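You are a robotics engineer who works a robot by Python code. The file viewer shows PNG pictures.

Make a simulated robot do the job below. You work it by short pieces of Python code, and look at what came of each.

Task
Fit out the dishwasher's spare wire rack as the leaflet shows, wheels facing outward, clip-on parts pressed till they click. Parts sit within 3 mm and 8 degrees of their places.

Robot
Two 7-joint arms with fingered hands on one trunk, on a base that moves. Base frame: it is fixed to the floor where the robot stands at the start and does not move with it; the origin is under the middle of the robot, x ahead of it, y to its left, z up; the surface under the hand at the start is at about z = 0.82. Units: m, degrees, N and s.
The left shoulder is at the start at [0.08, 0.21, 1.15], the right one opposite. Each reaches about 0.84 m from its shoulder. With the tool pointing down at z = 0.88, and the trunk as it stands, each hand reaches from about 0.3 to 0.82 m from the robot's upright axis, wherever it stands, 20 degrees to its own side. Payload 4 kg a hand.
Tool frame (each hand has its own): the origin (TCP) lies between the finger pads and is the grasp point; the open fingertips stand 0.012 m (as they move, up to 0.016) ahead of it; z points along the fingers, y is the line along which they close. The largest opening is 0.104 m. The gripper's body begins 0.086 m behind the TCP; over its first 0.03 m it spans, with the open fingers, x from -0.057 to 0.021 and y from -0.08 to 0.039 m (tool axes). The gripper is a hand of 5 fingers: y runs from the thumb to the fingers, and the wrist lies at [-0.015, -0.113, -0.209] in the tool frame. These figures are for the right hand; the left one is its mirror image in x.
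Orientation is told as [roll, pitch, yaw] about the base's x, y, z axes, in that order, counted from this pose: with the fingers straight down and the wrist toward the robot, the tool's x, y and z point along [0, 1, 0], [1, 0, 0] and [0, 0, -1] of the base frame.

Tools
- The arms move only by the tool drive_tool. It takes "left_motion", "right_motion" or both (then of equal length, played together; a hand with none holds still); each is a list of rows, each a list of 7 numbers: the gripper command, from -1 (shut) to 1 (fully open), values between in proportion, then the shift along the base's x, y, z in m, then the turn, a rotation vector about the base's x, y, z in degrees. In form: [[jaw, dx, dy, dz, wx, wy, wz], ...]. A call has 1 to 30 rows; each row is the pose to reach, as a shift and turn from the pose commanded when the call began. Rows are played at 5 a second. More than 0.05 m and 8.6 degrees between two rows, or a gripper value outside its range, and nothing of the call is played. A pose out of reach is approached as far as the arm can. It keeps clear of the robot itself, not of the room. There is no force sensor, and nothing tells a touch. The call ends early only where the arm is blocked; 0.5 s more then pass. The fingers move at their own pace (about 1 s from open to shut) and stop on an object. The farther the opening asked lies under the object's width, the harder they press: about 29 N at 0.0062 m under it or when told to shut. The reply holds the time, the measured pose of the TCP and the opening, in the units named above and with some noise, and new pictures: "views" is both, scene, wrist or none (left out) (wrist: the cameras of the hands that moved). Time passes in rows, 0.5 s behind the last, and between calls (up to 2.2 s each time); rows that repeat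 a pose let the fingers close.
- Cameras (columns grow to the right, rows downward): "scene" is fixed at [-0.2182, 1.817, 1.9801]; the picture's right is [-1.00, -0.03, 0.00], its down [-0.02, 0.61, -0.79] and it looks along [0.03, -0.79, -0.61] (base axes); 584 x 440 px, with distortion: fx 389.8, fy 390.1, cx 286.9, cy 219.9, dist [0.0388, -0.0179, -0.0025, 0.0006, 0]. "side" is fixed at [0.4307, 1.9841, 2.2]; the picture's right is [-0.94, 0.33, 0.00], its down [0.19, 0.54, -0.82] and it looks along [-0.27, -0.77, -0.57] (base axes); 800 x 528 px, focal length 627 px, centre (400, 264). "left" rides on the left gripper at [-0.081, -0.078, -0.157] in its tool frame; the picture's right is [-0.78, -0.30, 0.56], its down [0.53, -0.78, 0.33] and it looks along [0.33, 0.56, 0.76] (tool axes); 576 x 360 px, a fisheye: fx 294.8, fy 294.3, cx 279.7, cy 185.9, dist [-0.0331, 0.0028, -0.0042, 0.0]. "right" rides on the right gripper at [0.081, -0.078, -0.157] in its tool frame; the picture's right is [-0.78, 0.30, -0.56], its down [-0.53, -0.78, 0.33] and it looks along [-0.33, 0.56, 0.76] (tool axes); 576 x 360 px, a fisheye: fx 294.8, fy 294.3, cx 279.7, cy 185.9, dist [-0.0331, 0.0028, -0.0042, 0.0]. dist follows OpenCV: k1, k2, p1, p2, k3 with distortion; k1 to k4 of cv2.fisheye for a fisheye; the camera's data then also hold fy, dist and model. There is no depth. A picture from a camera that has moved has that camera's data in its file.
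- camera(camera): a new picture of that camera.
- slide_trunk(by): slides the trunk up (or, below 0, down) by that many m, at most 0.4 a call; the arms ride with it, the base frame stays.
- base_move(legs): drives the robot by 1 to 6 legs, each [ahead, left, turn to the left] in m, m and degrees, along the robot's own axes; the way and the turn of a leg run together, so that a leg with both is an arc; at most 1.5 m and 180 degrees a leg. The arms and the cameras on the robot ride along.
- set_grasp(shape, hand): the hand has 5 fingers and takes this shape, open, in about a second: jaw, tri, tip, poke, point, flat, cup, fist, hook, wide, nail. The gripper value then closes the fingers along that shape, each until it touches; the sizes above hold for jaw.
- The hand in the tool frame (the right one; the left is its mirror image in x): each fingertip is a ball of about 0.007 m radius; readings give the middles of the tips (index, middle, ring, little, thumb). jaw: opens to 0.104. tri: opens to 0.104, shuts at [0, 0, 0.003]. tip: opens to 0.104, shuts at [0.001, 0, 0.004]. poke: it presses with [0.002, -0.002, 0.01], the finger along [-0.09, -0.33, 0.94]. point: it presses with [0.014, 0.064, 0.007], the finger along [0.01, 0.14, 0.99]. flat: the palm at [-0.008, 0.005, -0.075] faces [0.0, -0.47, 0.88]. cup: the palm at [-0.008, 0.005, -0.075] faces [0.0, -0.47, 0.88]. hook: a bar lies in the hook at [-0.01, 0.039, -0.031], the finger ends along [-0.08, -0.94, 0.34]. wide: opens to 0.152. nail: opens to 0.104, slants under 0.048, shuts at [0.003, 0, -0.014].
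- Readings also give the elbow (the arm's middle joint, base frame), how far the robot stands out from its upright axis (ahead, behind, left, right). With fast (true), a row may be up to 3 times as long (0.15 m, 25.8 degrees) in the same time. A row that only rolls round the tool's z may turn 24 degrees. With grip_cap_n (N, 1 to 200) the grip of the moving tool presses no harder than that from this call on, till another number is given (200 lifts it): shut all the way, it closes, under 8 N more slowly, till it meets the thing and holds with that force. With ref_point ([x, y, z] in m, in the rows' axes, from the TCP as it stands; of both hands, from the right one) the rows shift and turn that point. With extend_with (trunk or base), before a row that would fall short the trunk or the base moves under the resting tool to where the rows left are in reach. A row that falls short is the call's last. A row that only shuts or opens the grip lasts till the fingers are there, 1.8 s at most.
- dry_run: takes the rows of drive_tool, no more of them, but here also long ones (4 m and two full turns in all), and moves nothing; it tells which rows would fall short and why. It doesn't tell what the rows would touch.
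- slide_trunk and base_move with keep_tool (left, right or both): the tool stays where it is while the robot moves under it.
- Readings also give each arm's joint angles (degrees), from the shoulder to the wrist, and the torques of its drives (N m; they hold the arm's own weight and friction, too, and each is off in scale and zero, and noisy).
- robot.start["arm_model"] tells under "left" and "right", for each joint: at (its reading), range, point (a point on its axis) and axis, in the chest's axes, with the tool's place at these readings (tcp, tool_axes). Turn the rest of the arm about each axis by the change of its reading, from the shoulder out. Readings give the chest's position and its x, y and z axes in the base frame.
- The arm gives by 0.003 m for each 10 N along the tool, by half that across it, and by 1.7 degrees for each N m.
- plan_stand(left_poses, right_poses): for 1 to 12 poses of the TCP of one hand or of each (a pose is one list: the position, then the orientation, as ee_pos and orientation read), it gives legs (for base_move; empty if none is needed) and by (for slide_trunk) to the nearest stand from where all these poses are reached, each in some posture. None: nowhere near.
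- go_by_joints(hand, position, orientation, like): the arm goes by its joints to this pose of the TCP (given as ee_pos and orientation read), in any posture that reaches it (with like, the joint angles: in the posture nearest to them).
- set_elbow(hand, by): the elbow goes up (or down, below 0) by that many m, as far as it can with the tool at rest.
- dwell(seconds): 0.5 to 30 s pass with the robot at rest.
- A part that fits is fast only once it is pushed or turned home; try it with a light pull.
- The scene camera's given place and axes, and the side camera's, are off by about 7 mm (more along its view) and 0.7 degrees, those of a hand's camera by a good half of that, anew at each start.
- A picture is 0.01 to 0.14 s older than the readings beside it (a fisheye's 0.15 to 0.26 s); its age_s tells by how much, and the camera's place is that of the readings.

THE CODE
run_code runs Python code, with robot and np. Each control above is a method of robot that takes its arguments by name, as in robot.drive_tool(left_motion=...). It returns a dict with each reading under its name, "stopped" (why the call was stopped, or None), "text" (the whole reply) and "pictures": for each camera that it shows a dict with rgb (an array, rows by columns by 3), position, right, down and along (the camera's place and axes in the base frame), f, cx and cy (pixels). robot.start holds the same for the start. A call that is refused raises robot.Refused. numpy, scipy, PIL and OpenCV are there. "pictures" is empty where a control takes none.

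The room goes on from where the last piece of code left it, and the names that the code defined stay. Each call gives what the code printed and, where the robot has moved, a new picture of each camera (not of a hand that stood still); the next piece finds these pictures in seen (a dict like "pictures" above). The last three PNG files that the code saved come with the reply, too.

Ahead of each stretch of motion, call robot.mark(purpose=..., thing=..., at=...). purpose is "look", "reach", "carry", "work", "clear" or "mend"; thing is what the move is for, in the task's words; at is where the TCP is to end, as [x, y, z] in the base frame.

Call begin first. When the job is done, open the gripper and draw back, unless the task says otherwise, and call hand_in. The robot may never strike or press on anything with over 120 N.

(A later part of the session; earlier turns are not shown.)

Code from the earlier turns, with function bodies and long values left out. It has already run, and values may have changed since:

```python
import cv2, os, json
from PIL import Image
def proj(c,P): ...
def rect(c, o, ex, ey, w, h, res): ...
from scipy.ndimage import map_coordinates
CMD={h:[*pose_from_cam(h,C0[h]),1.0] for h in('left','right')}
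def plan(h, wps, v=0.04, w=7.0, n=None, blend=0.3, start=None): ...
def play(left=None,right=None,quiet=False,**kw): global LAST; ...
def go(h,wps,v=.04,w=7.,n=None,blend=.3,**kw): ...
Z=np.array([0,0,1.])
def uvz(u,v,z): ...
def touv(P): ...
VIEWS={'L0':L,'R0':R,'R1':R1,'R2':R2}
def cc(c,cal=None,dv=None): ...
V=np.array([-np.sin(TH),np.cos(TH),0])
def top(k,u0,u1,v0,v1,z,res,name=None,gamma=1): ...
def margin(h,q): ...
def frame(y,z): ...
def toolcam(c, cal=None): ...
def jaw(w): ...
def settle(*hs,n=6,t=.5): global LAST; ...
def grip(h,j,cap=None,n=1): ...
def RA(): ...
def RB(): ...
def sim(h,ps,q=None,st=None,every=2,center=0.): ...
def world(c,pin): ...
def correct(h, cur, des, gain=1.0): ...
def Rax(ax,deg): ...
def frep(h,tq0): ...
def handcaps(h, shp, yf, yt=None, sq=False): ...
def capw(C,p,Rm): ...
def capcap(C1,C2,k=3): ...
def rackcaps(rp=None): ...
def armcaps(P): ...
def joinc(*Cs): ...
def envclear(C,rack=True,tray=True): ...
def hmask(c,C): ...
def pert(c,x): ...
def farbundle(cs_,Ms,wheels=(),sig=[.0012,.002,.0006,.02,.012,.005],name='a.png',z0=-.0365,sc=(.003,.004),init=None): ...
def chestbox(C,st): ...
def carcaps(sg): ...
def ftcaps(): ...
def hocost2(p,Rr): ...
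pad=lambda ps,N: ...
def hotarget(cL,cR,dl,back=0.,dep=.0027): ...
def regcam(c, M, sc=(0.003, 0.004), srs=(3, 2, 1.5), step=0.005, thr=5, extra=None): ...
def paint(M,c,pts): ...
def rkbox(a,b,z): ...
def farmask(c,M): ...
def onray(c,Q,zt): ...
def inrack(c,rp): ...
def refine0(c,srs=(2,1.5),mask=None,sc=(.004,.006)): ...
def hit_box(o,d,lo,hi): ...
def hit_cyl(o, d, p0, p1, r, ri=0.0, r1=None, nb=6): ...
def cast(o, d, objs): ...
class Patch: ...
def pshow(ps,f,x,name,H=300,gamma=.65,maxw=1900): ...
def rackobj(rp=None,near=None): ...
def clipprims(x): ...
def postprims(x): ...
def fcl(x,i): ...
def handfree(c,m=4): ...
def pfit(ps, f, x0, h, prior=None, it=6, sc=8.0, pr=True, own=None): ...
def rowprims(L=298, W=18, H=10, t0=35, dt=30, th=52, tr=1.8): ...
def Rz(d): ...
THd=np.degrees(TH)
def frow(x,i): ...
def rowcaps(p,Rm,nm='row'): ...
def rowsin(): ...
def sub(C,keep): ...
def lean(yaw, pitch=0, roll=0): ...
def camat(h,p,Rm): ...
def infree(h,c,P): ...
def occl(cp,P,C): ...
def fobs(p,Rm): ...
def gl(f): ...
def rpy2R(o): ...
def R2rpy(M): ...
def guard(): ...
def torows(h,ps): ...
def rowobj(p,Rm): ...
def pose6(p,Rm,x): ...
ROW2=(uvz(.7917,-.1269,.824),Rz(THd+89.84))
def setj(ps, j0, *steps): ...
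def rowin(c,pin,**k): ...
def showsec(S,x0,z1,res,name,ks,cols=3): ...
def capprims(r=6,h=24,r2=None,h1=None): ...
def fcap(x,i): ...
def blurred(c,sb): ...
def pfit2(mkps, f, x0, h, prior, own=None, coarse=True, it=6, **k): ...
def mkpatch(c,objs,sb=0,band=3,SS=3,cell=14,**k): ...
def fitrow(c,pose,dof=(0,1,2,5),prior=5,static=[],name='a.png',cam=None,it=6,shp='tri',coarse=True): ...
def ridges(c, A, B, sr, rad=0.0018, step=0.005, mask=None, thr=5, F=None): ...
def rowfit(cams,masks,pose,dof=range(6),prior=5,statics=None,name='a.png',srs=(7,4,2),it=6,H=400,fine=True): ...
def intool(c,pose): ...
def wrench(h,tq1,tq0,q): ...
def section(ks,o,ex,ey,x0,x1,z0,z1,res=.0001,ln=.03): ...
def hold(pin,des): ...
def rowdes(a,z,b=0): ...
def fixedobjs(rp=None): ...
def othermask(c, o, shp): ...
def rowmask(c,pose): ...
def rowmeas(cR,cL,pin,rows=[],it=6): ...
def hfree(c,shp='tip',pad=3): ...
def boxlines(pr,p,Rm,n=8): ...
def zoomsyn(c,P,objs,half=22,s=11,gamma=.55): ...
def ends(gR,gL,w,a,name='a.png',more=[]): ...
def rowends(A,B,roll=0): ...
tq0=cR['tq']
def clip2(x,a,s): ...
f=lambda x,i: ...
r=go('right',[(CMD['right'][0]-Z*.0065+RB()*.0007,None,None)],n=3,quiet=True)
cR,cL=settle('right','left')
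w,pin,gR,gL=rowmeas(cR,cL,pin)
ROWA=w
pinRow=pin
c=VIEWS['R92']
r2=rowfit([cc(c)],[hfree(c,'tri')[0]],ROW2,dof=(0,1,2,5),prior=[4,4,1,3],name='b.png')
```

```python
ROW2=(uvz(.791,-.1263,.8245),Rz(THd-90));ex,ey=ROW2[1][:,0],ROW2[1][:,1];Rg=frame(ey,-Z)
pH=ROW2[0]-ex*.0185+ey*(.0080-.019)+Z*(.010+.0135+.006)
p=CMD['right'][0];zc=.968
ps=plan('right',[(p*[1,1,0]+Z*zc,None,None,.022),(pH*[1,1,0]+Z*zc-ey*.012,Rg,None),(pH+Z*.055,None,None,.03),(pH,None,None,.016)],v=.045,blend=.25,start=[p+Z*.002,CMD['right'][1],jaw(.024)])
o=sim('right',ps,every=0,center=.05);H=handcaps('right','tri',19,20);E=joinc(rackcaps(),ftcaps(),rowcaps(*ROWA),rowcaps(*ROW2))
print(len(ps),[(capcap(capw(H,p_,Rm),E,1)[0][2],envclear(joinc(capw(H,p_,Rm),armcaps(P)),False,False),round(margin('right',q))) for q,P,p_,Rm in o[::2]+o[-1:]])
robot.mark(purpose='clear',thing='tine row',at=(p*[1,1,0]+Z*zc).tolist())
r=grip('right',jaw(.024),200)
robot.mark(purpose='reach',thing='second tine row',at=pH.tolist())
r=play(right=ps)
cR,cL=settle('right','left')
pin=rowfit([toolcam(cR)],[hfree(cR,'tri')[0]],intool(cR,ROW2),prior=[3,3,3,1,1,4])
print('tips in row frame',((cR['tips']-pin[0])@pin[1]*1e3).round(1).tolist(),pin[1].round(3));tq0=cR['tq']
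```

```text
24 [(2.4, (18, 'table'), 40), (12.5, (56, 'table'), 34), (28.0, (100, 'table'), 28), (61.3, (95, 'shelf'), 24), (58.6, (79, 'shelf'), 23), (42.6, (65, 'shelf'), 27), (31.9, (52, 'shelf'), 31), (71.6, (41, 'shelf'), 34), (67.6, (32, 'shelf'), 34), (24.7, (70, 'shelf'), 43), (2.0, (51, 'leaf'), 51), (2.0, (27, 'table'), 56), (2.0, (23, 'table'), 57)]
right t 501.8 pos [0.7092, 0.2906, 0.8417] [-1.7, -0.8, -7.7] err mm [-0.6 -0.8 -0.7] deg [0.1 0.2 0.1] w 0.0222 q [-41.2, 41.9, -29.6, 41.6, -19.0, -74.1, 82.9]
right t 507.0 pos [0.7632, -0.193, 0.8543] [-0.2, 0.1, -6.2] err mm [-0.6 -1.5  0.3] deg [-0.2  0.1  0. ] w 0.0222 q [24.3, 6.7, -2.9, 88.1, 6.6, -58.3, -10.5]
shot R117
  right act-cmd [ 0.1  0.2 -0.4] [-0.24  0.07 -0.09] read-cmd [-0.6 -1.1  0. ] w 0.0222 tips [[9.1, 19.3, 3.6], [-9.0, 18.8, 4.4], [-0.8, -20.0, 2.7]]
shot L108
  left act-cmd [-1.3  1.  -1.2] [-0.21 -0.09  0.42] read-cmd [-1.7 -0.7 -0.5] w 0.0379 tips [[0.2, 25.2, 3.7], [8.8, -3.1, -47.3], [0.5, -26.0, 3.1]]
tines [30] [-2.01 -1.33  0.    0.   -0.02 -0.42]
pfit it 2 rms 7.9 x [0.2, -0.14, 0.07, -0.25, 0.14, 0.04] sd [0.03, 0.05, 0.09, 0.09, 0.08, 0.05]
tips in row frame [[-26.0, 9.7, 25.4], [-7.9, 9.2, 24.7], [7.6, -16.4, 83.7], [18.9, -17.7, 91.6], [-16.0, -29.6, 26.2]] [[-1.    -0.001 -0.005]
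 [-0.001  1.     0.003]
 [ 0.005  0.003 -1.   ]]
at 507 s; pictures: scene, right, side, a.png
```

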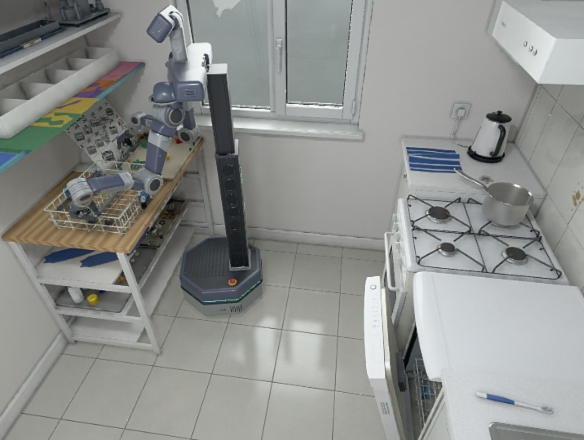

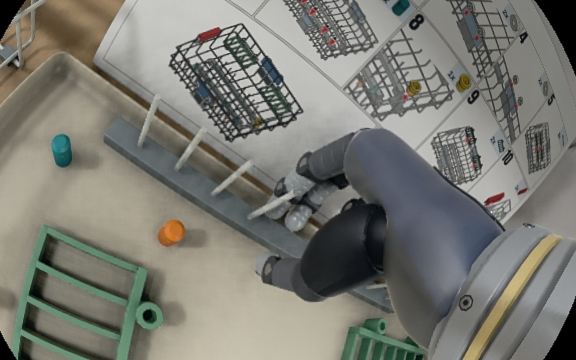

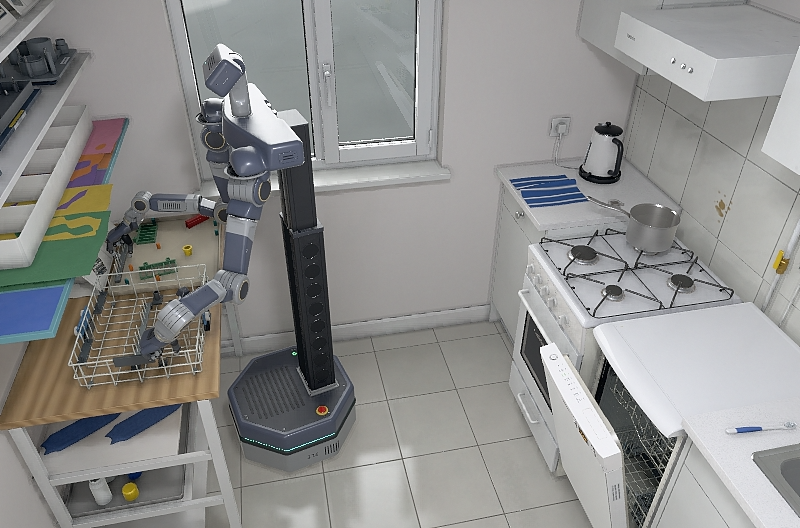

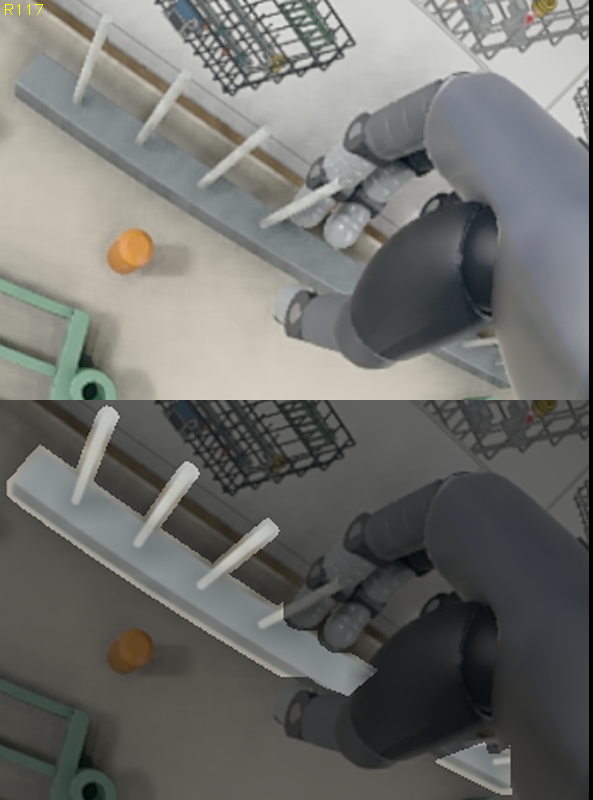

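```python
robot.mark(purpose='work',thing='second tine row',at=(CMD['right'][0]-Z*.0075-ey*.023).tolist())
r=go('right',[(CMD['right'][0]-ex*.0018-ey*.0022-Z*.0076,None,None)],n=3);F=frep('right',tq0)
if F[2]>2:
    r=go('right',[(CMD['right'][0]-ey*.0205,None,None)],n=6);F=frep('right',tq0)
cR=settle('right')
pin=rowfit([toolcam(cR)],[hfree(cR,'tri')[0]],(pin[0]+[-.0018,.0022,-.006],pin[1]),prior=[3,3,3,1,1,4])
print('tips in row frame',((cR['tips']-pin[0])@pin[1]*1e3).round(1).tolist(),pin[1].round(3),touv(world(cR,pin)[0]))
```

```text
right t 508.4 pos [0.7608, -0.1932, 0.8481] [-0.2, 0.0, -6.3] err mm [-1.  -3.7  1.7] deg [-0.2  0.  -0.1] w 0.0219 q [24.3, 6.0, -2.9, 87.6, 6.5, -56.9, -10.6]
  F(a,b,z) [0.9 0.2 1.7] err [-0.4 -3.8  1.7] w 0.0219
shot R118
  right act-cmd [ 0.5 -2.2  2. ] [-0.37 -0.13 -0.09] read-cmd [-0.9 -3.4  1.4] w 0.0226 tips [[8.8, 18.6, 3.1], [-9.0, 18.8, 4.4], [-0.8, -20.0, 2.7]]
tines [26] [-1.01 -0.31  0.   -0.09 -0.02 -0.55]
pfit it 3 rms 7.1 x [0.23, 0.09, -0.25, -0.35, -0.15, 0.27] sd [0.02, 0.06, 0.09, 0.1, 0.08, 0.06]
tips in row frame [[-26.7, 6.8, 20.2], [-8.9, 7.1, 19.0], [6.8, -18.9, 77.8], [18.0, -19.9, 83.9], [-16.9, -31.8, 20.2]] [[-1.    -0.003 -0.004]
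 [-0.003  1.     0.011]
 [ 0.004  0.011 -1.   ]] [ 0.7900762  -0.12602622  0.82522928]
at 509 s; pictures: scene, right, side, a.png
```

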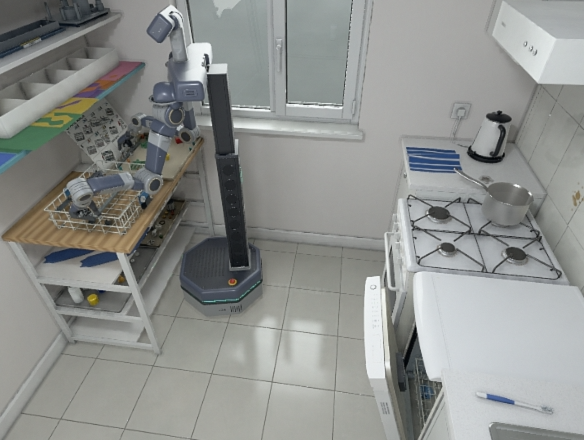

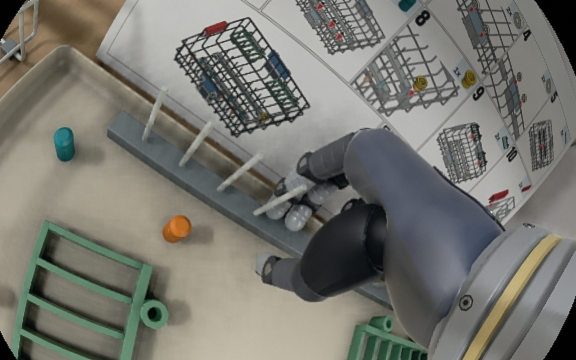

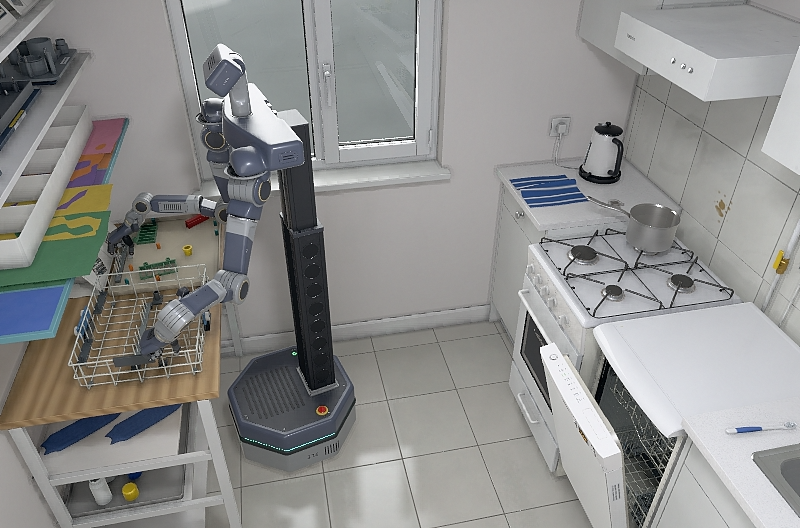

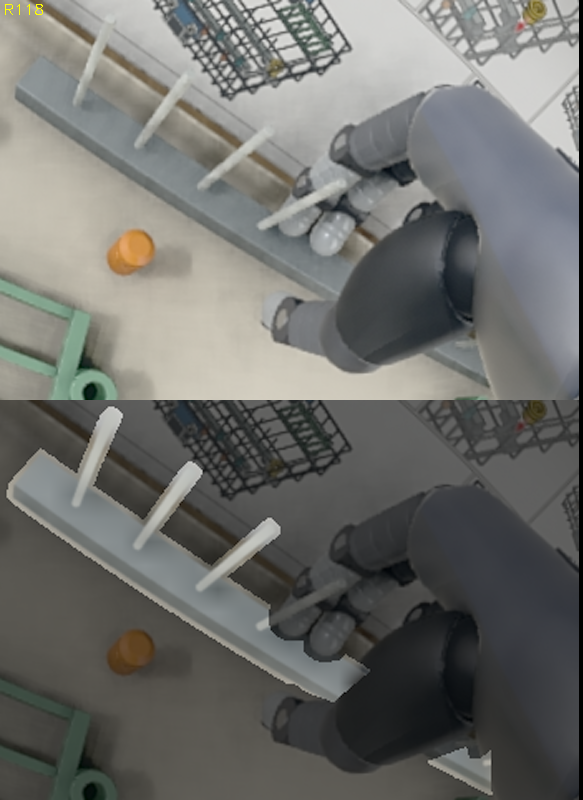

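```python
p=CMD['right'][0]
r=go('right',[(p-ey*.002-Z*.0011,None,None),(p-ey*.0205-Z*.0011,None,None)],n=6);F=frep('right',tq0)
cR=settle('right')
pin=rowfit([toolcam(cR)],[hfree(cR,'tri')[0]],pin,prior=[3,3,3,1,1,4])
print('tips in row frame',((cR['tips']-pin[0])@pin[1]*1e3).round(1).tolist(),pin[1].round(3),touv(world(cR,pin)[0]))
```

```text
right t 510.6 pos [0.741, -0.1887, 0.8473] [-0.1, -0.2, -6.1] err mm [-0.4 -1.4  2. ] deg [-0.1 -0.2  0.1] w 0.0226 q [24.5, 2.2, -2.6, 91.3, 6.9, -56.6, -11.3]
  F(a,b,z) [4.1 1.2 1.8] err [-0.2 -1.5  2. ] w 0.0226
shot R119
  right act-cmd [ 1.6 -0.7  3.2] [-0.24 -0.35 -0.09] read-cmd [-0.5 -1.5  2. ] w 0.022 tips [[8.3, 18.7, 4.7], [-9.0, 18.8, 4.4], [-0.8, -20.0, 2.7]]
tines [27] [ 0.91  1.73 -0.01 -0.15  0.13  0.87]
pfit it 5 rms 8.2 x [0.38, 3.9, -0.5, 0.62, 0.02, 5.03] sd [0.03, 0.06, 0.1, 0.07, 0.09, 0.07]
tips in row frame [[-27.4, 2.6, 19.1], [-10.1, 2.0, 19.5], [4.4, -24.1, 78.5], [16.3, -26.4, 85.5], [-19.8, -36.4, 21.0]] [[-0.999  0.038 -0.005]
 [ 0.038  0.999  0.003]
 [ 0.005  0.003 -1.   ]] [ 0.77621341 -0.12563722  0.82476682]
at 511 s; pictures: scene, right, side, a.png
```

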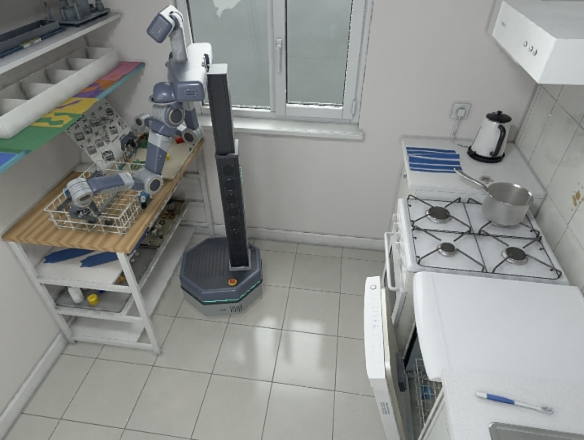

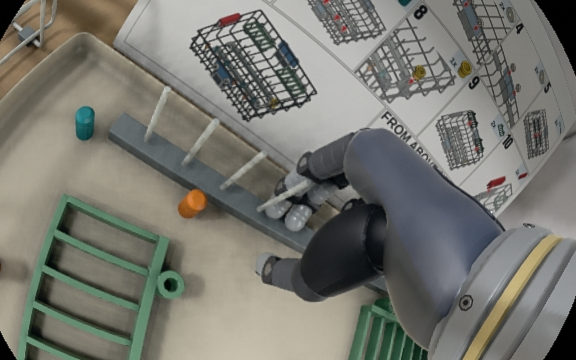

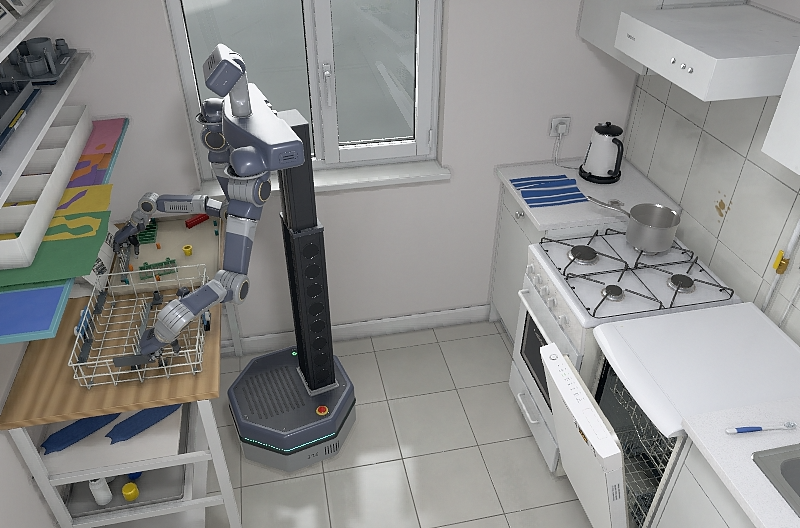

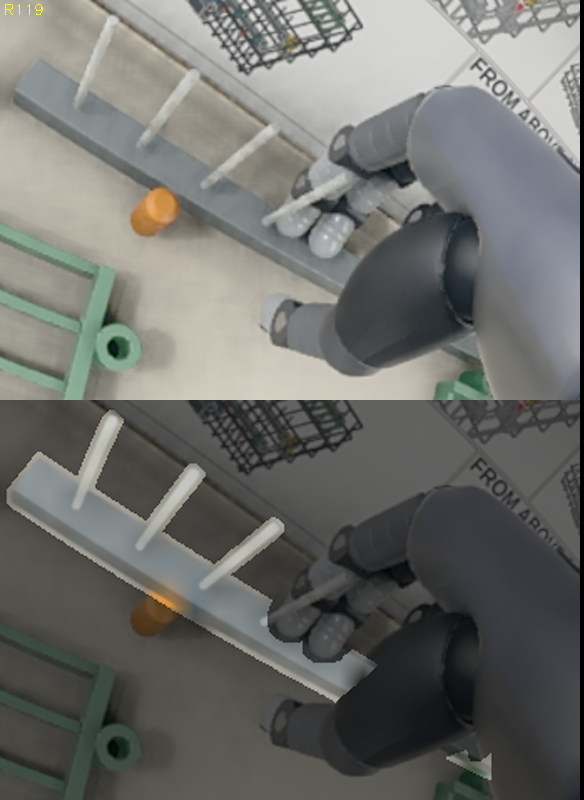

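```python
def wallgap(c,pin):
    ct=toolcam(c);ys=np.arange(.015,.06,.0002);P=np.array([[pin[0]+pin[1]@[x,y,.019] for y in ys] for x in(-.05,-.08,-.11)]);out=[]
    im=np.asarray(c['rgb'],np.float32).mean(2)
    for x in(-.052,-.08,-.11):
        uv=proj(ct,np.array([pin[0]+pin[1]@[x,y,.019] for y in ys]));pr=map_coordinates(im,[uv[:,1],uv[:,0]],order=1);out.append(pr)
    return np.array(out)
c1=VIEWS['R102'];p102=(np.array([-.0201,.0003,.0116])+[0,.0008,.0027],np.array([[-1,.02,0],[.02,1,0],[0,0,-1.]]))
p102=rowfit([toolcam(c1)],[hfree(c1,'tri')[0]],p102,prior=[3,3,3,1,1,4])
S=[rect(toolcam(c),q[0]+q[1]@[-.13,.06,.019],q[1][:,0],-q[1][:,1],.15,.06,.00015) for c,q in[(c1,p102),(cR,pin)]]
T=np.ascontiguousarray(np.clip(np.vstack(S),0,255).astype(np.uint8))
for k in(0,1):
    for y in range(20,50,5): Y=int(k*400+(60-y)/.15);cv2.line(T,(0,Y),(1000,Y),(255,255,0),1);cv2.putText(T,str(y),(3,Y),0,.5,(255,0,0),1)
Image.fromarray(T).save('a.png');print(((c1['tips']-p102[0])@p102[1]*1e3).round(1))
```

```text
tines [21] [-0.12 -0.17 -0.    0.12  0.2  -0.35]
pfit it 5 rms 6.2 x [0.62, 0.05, 0.31, -0.16, -0.67, -0.95] sd [0.04, 0.05, 0.09, 0.06, 0.09, 0.06]
[[-29.5  17.8  10.2]
 [-11.7  16.2  11.8]
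 [  4.1  -7.7  69.2]
 [ 15.2  -9.4  76.5]
 [-21.2 -20.8  10.7]]
at 511 s; pictures: a.png
```

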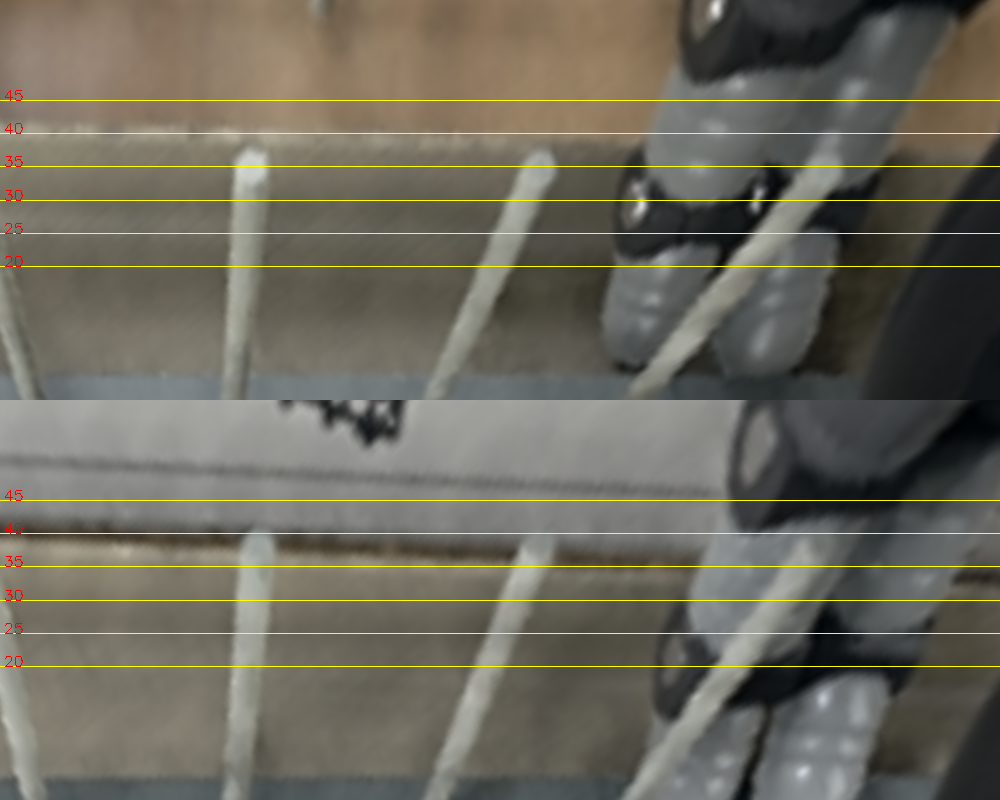

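```python
p=CMD['right'][0]
r=go('right',[(p-ey*.0006+ex*.001-Z*.0016,None,None),(p-ey*.0065+ex*.001-Z*.0016,None,None)],n=4);F=frep('right',tq0)
cR=settle('right')
pin=rowfit([toolcam(cR)],[hfree(cR,'tri')[0]],pin,prior=[3,3,3,1,1,4])
print('tips in row frame',((cR['tips']-pin[0])@pin[1]*1e3).round(1).tolist(),pin[1].round(3),touv(world(cR,pin)[0]))
```

```text
right t 512.2 pos [0.7369, -0.1877, 0.8472] [-0.2, -0.3, -6.4] err mm [ 2.1 -0.1  3.5] deg [-0.2 -0.3 -0.2] w 0.0219 q [24.7, 1.1, -2.4, 92.3, 7.1, -56.4, -11.8]
  F(a,b,z) [4.5 0.2 3.8] err [2.1 0.2 3.5] w 0.0219
shot R120
  right act-cmd [2.3 0.2 3.5] [-0.29 -0.45 -0.2 ] read-cmd [ 2.1 -0.1  3.5] w 0.0219 tips [[9.1, 18.3, 3.8], [-9.0, 18.8, 4.4], [-0.8, -20.0, 2.7]]
tines [27] [-0.43 -0.81  0.   -0.04  0.14  1.27]
pfit it 3 rms 8.1 x [0.42, 1.29, 0.13, -0.19, -0.13, 1.91] sd [0.04, 0.06, 0.1, 0.07, 0.09, 0.07]
tips in row frame [[-28.1, 2.3, 19.8], [-10.0, 1.7, 19.3], [3.9, -25.0, 78.2], [14.9, -26.8, 84.8], [-20.6, -36.6, 20.7]] [[-0.998  0.06  -0.005]
 [ 0.06   0.998  0.007]
 [ 0.006  0.007 -1.   ]] [ 0.77074562 -0.12578655  0.82364082]
at 513 s; pictures: scene, right, side, a.png
```

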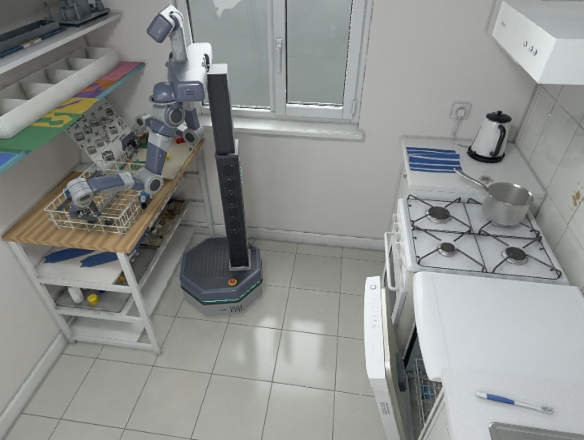

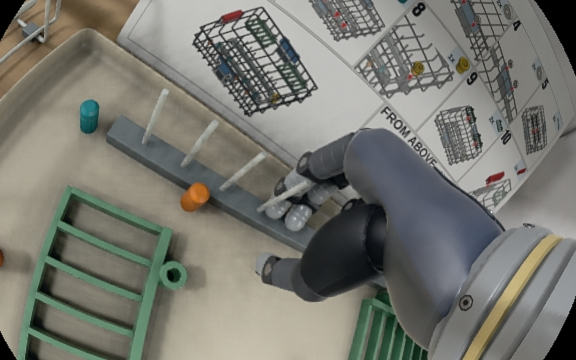

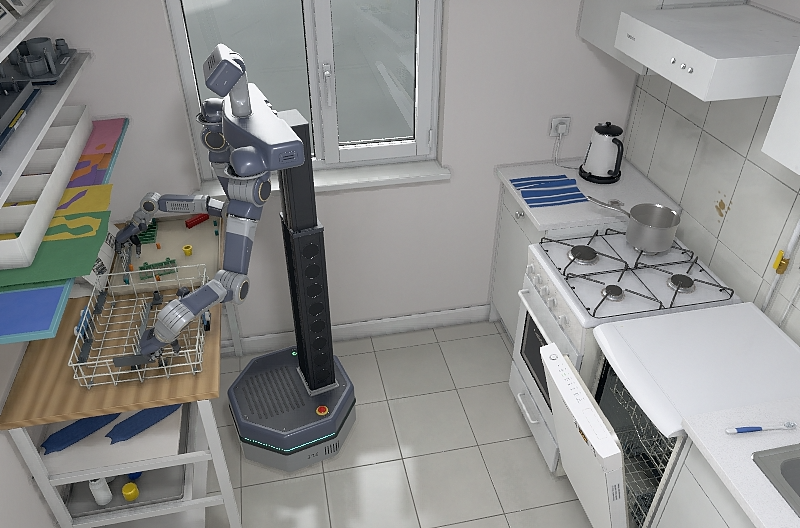

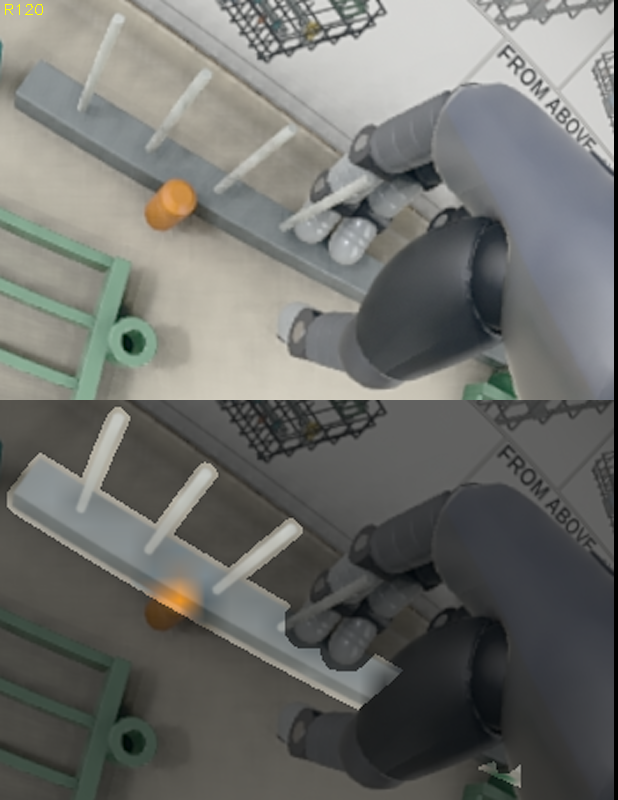

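```python
p=CMD['right'][0];Rg=Rz(1.5)@CMD['right'][1];ey2=Rz(3.4)@ey;pg=(p+ey2*.0162)*[1,1,0]+Z*.8365
robot.mark(purpose='reach',thing='second tine row',at=pg.tolist())
ps=plan('right',[(p+Z*.007+ey2*.003,None,None),(pg*[1,1,0]+Z*(p[2]+.006),Rg,None),(pg,None,None)],v=.006,blend=.25)
r=play(right=ps);F=frep('right',tq0);print(r['right_fingertips'])
cR=settle('right');pin=rowfit([toolcam(cR)],[hfree(cR,'tri')[0]],(pin[0]+[0,-.0145,-.010],Rax(Z,1.5)@pin[1]),prior=[3,3,3,1,1,4])
print('tips in row frame',((cR['tips']-pin[0])@pin[1]*1e3).round(1).tolist(),pin[1].round(3))
```

```text
right t 515.1 pos [0.7511, -0.1893, 0.8364] [0.1, -0.1, -4.9] err mm [ 0.1 -0.9 -0.1] deg [ 0.1 -0.1 -0.2] w 0.0213 q [24.6, 4.1, -2.4, 87.4, 8.4, -55.1, -13.5]
  F(a,b,z) [-1.9 -1.   1.7] err [ 0.2 -0.9 -0.1] w 0.0213
[[0.0091, 0.0183, 0.0038], [-0.0085, 0.0173, 0.0036], [-0.0248, -0.0066, -0.0546], [-0.0362, -0.0081, -0.0614], [-0.0008, -0.02, 0.0027]]
shot R121
  right act-cmd [ 1.4 -0.4  0.5] [ 0.05 -0.19 -0.29] read-cmd [ 0.2 -0.4 -0.3] w 0.025 tips [[9.1, 18.3, 3.8], [-9.2, 18.1, 3.2], [-0.8, -20.0, 2.7]]
tines [29] [-0.57 -1.53 -0.    0.2  -0.26  1.86]
pfit it 4 rms 8.2 x [0.57, 0.35, 1.33, 0.15, -0.72, -0.44] sd [0.03, 0.05, 0.09, 0.06, 0.08, 0.06]
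tips in row frame [[-27.4, 17.6, 8.7], [-9.1, 16.6, 9.3], [5.4, -8.8, 67.0], [16.8, -10.8, 73.8], [-19.2, -21.1, 9.8]] [[-0.999  0.044  0.001]
 [ 0.044  0.999  0.001]
 [-0.001  0.001 -1.   ]]
at 516 s; pictures: scene, right, side, a.png
```

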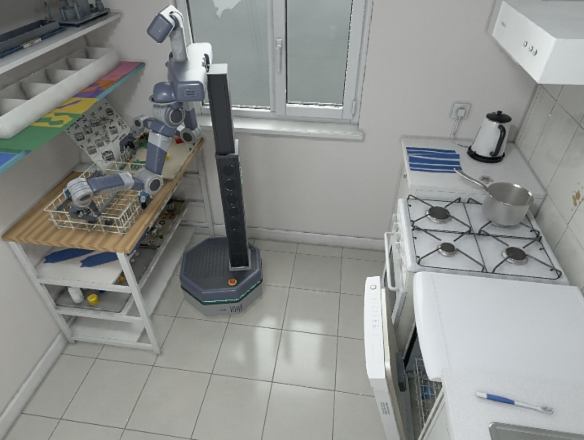

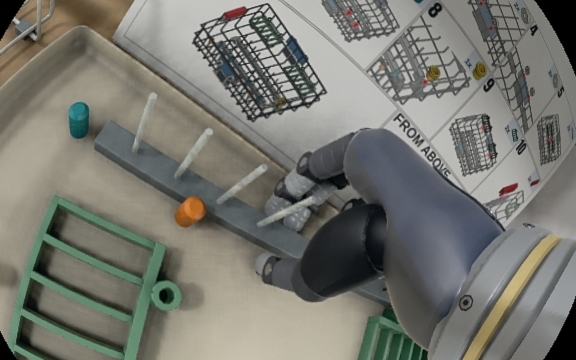

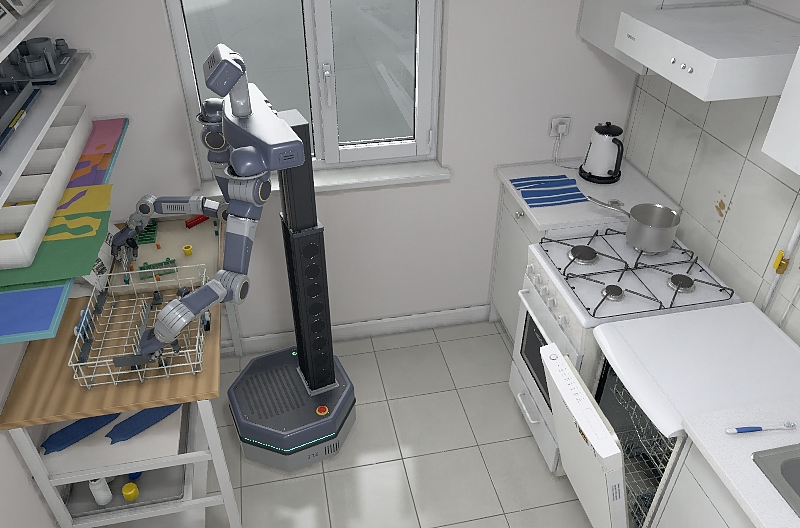

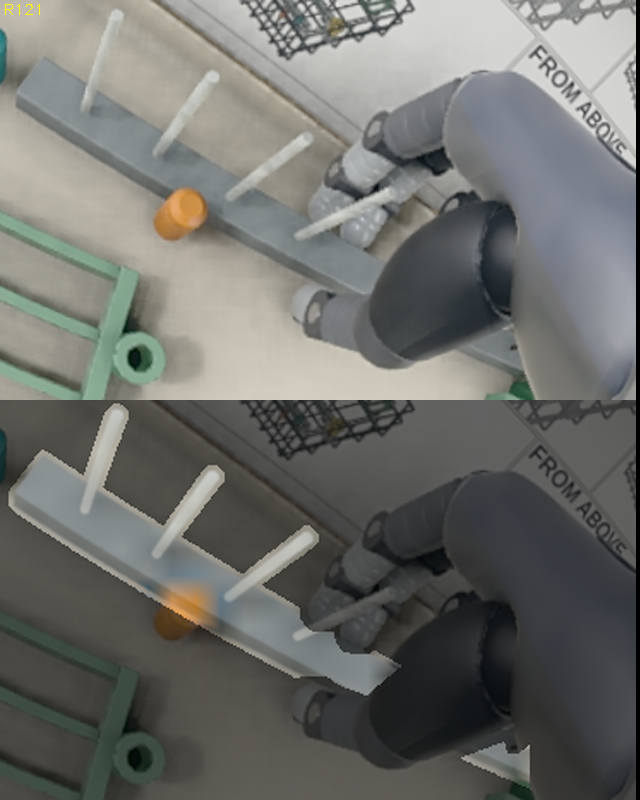

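```python
p=CMD['right'][0]
r=play(right=[[p-Z*.0012+ey*.001,CMD['right'][1],-1],[p-Z*.0012+ey*.0022,CMD['right'][1],-1],[p-Z*.0012+ey*.0022,CMD['right'][1],-1]],grip_cap_n=20)
print(r['right_fingertips']);w0=r['right_grip_width']
if w0>.016: r=grip('right',-1)
robot.mark(purpose='carry',thing='second tine row',at=hold(pinRow,rowdes(-.0547,.0052))[0].tolist())
r=go('right',[(CMD['right'][0]+Z*.04+ey*.002,None,None)],v=.014)
cR=settle('right');pin=rowfit([toolcam(cR)],[hfree(cR,'tri')[0]],(np.array([-.0185,-.0005,.012]),Rax([0,1,0],1)@Rax(Z,1.2)@pin[1]),prior=[3,3,2,3,5,5])
print('tips in row frame',((cR['tips']-pin[0])@pin[1]*1e3).round(1).tolist(),(pin[0]*1e3).round(1),pin[1].round(3))
```

```text
right t 516.6 pos [0.7537, -0.1892, 0.8359] [0.2, 0.1, -4.8] err mm [ 0.5 -0.6  0.6] deg [ 0.2  0.1 -0.1] w 0.0117 q [24.5, 4.5, -2.4, 86.9, 8.4, -55.3, -13.4]
[[0.0089, 0.01, 0.0033], [-0.0089, 0.0123, 0.0034], [-0.0246, -0.0072, -0.0568], [-0.0363, -0.0086, -0.0626], [-0.0002, -0.0157, 0.0034]]
right t 518.0 pos [0.7538, -0.1878, 0.8755] [0.1, 0.1, -4.9] err mm [-1.4  1.   0.2] deg [ 0.1  0.1 -0.2] w 0.0096 q [24.2, 5.7, -2.4, 93.2, 7.6, -62.5, -11.9]
shot R122
  right act-cmd [-0.3  1.2  0.3] [ 0.1   0.07 -0.2 ] read-cmd [-1.3  1.  -0. ] w 0.0096 tips [[8.0, 11.6, 4.2], [-8.9, 12.3, 3.4], [-1.7, -14.9, 2.8]]
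tines [25] [ 1.02 -0.72  0.01 -0.44 -1.38  3.5 ]
pfit it 2 rms 7.5 x [0.48, 0.52, 0.39, -0.36, -0.48, 0.8] sd [0.03, 0.06, 0.11, 0.09, 0.08, 0.07]
tips in row frame [[-27.3, 13.6, 7.5], [-10.4, 13.4, 8.4], [3.7, -6.0, 76.8], [14.6, -6.3, 82.6], [-19.1, -13.4, 8.6]] [-20.   -0.7  11.6] [[-0.999  0.053 -0.003]
 [ 0.053  0.998  0.014]
 [ 0.003  0.014 -1.   ]]
at 519 s; pictures: scene, right, side, a.png
```

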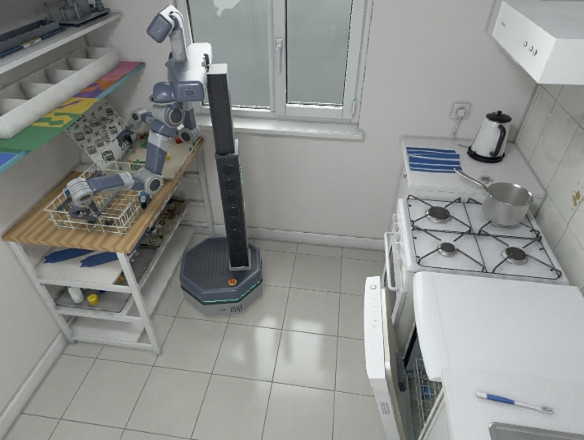

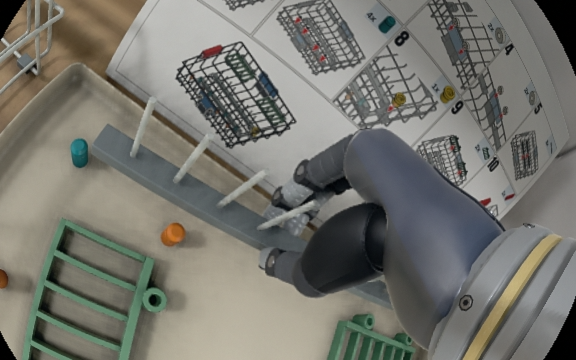

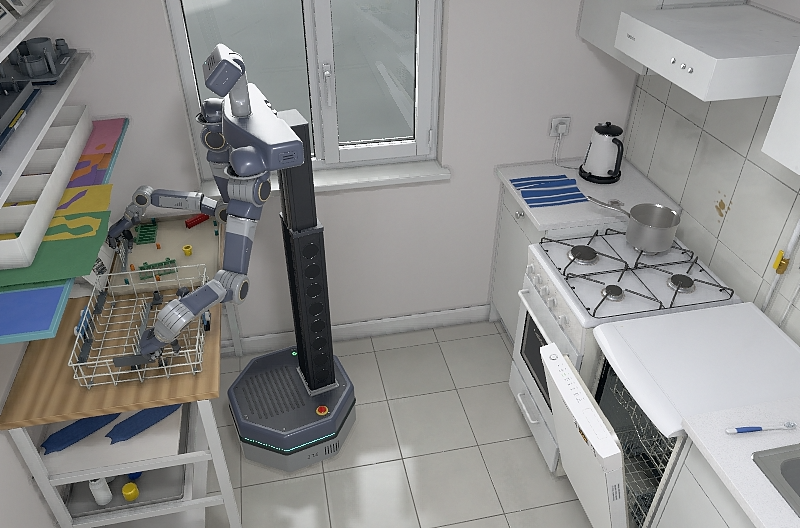

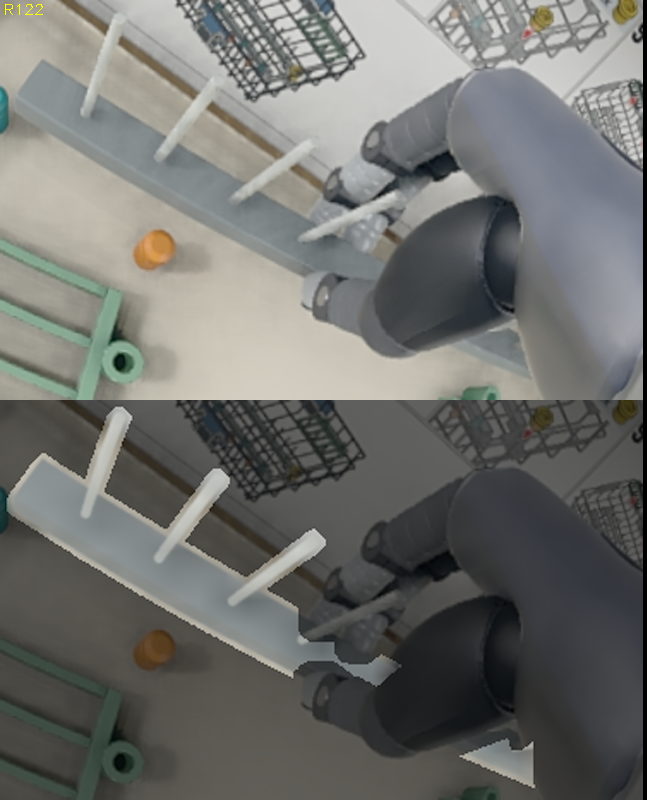

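```python
pT,RTt=hold(pin,rowdes(-.0547,.024));p=CMD['right'][0];zc=.975
ps=plan('right',[(p*[1,1,0]+Z*zc-ey*.03+V*.02,None,None,.03),(pT*[1,1,0]+Z*zc,RTt,None),(pT,None,None,.02)],v=.04,w=6.5,blend=.25);print(len(ps))
o=sim('right',ps,every=0,center=.05);H=handcaps('right','tri',13,14);E=joinc(rackcaps(),ftcaps(),carcaps(1),carcaps(-1),rowcaps(*ROWA));q,P,_,_=sim('left',[CMD['left']],every=0)[0];LC=joinc(armcaps(P),capw(handcaps('left','tip',25),*CMD['left'][:2]))
mins=[]
for (q,P,p_,Rm) in o:
    RC_=rowcaps(p_+Rm@pin[0],Rm@pin[1]);C=joinc(capw(H,p_,Rm),armcaps(P));mins.append((capcap(RC_,E,1)[0][2],capcap(C,E,1)[0][2],capcap(joinc(C,RC_),LC,1)[0][2],envclear(C,False,False)[0],margin('right',q)))
print(np.min(mins,0))
if np.min(mins)>8:
    r=play(right=ps);cR,cL=settle('right','left');w,pin,gR,gL=rowmeas(cR,cL,pin,rows=[ROWA])
```

```text
24
[18.        19.6       49.9       33.        13.6542447]
right t 524.4 pos [0.6304, 0.301, 0.8618] [-0.3, -0.6, -11.4] err mm [-0.1 -1.3 -2.6] deg [-0.1  0.2 -0.1] w 0.0096 q [-45.2, 37.2, -34.3, 54.2, -17.8, -87.4, 92.1]
shot R123
  right act-cmd [ 0.4 -0.1 -0.7] [-0.12  0.14 -0.04] read-cmd [-1.3 -0.6 -2.1] w 0.0096 tips [[8.0, 11.6, 4.2], [-8.9, 12.3, 3.4], [-0.2, -15.5, 3.2]]
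shot L109
  left act-cmd [-0.4  1.3 -2.1] [-0.28 -0.03  0.29] read-cmd [-2.1 -0.3 -1. ] w 0.0379 tips [[0.2, 25.2, 3.7], [8.8, -3.1, -47.3], [0.5, -26.0, 3.1]]
fitrack n 379 med 0.16 uvz [0.6479 0.3469 0.8306] yaw -8.08 []
reg R123 630 shift(a,b,z) [-1.3 -0.2 -2. ] [ 0.19 -0.02 -0.09]
fitrack n 614 med 0.11 uvz [0.6476 0.3481 0.8283] yaw -8.25 []
reg L109 1015 shift(a,b,z) [-1.7 -1.7 -0.1] [ 0.03 -0.21  0.07]
tines [24, 23] [-0.03  0.37  0.    0.23  0.51 -0.52]
pfit it 3 rms 8.1 x [-0.07, -0.47, -0.2, -0.39, 0.09, -0.42] sd [0.02, 0.03, 0.06, 0.04, 0.06, 0.04]
end [-54.42 149.93  21.88] end [ -57.1  -150.06   20.36] roll -0.3
at 525 s; pictures: scene, right, side, a.png
```

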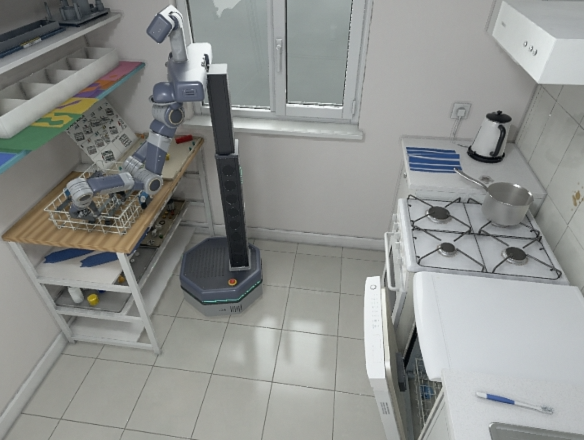

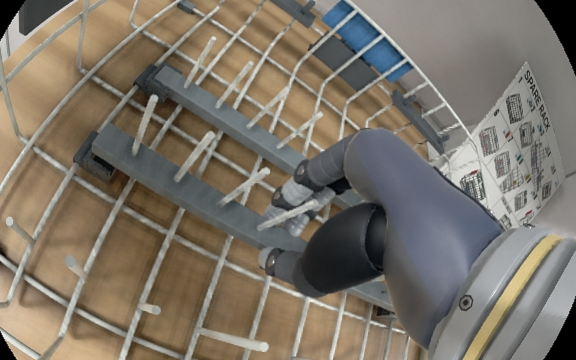

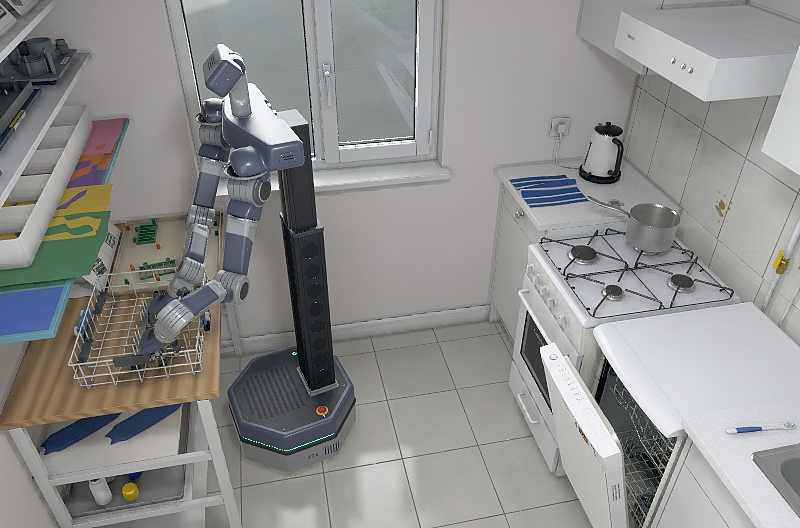

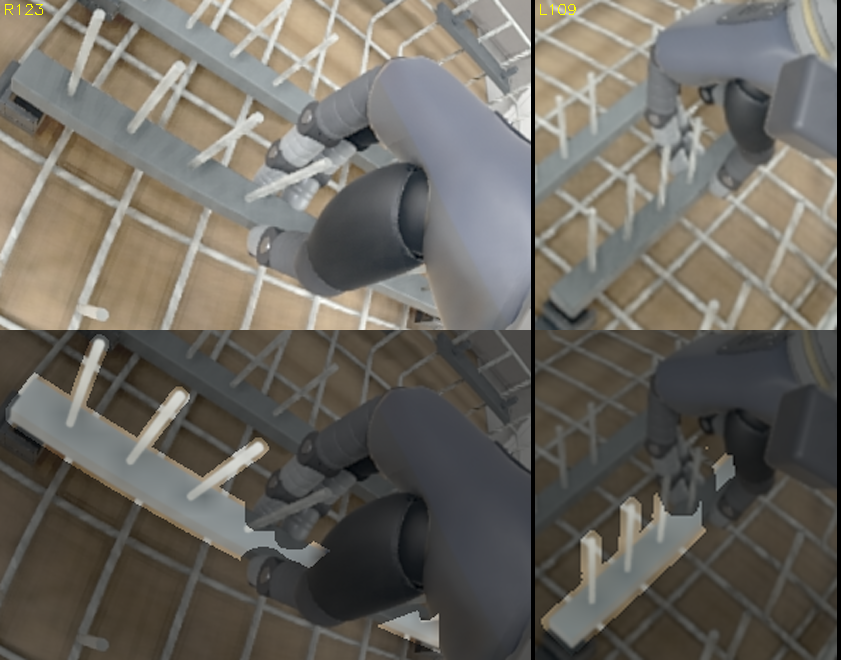

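```python
pT,RTt=correct('right',w,rowends((-55.0,150.0,17.3),(-54.6,-150.0,17.3)));r=go('right',[(pT,RTt,None)],n=3)
cR,cL=settle('right','left');w,pin,gR,gL=rowmeas(cR,cL,pin,rows=[ROWA]);tq0=cR['tq']
```

```text
right t 525.6 pos [0.6303, 0.3034, 0.8602] [-0.2, -1.0, -10.8] err mm [-0.9  1.1 -0.3] deg [ 0.2  0.  -0.1] w 0.0096 q [-45.4, 37.3, -34.5, 53.5, -18.1, -86.6, 92.2]
shot R124
  right act-cmd [ 1.2  0.4 -0.7] [ 0.21 -0.07 -0.24] read-cmd [-0.7  1.1 -0.2] w 0.0096 tips [[8.0, 11.6, 4.2], [-8.9, 12.3, 3.4], [-0.2, -15.5, 3.2]]
shot L110
  left act-cmd [-0.4  1.2 -2.1] [-0.28 -0.03  0.29] read-cmd [-2.1 -0.3 -1. ] w 0.0379 tips [[0.2, 25.2, 3.7], [8.8, -3.1, -47.3], [0.5, -26.0, 3.1]]
fitrack n 380 med 0.15 uvz [0.6483 0.3463 0.829 ] yaw -8.18 []
reg R124 634 shift(a,b,z) [-1.8  0.4 -0.4] [ 0.18 -0.05  0.01]
fitrack n 608 med 0.11 uvz [0.6476 0.3481 0.8282] yaw -8.25 []
reg L110 1016 shift(a,b,z) [-1.7 -1.6 -0.2] [ 0.03 -0.22  0.07]
tines [25, 23] [ 0.05  0.44  0.    0.21 -0.15  0.39]
pfit it 3 rms 7.4 x [-0.04, -0.45, 0.01, -0.2, 0.18, -0.4] sd [0.02, 0.04, 0.06, 0.04, 0.06, 0.04]
end [-54.48 151.21  19.64] end [ -54.63 -148.78   17.79] roll 0.2
at 526 s; pictures: scene, side, a.png
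```

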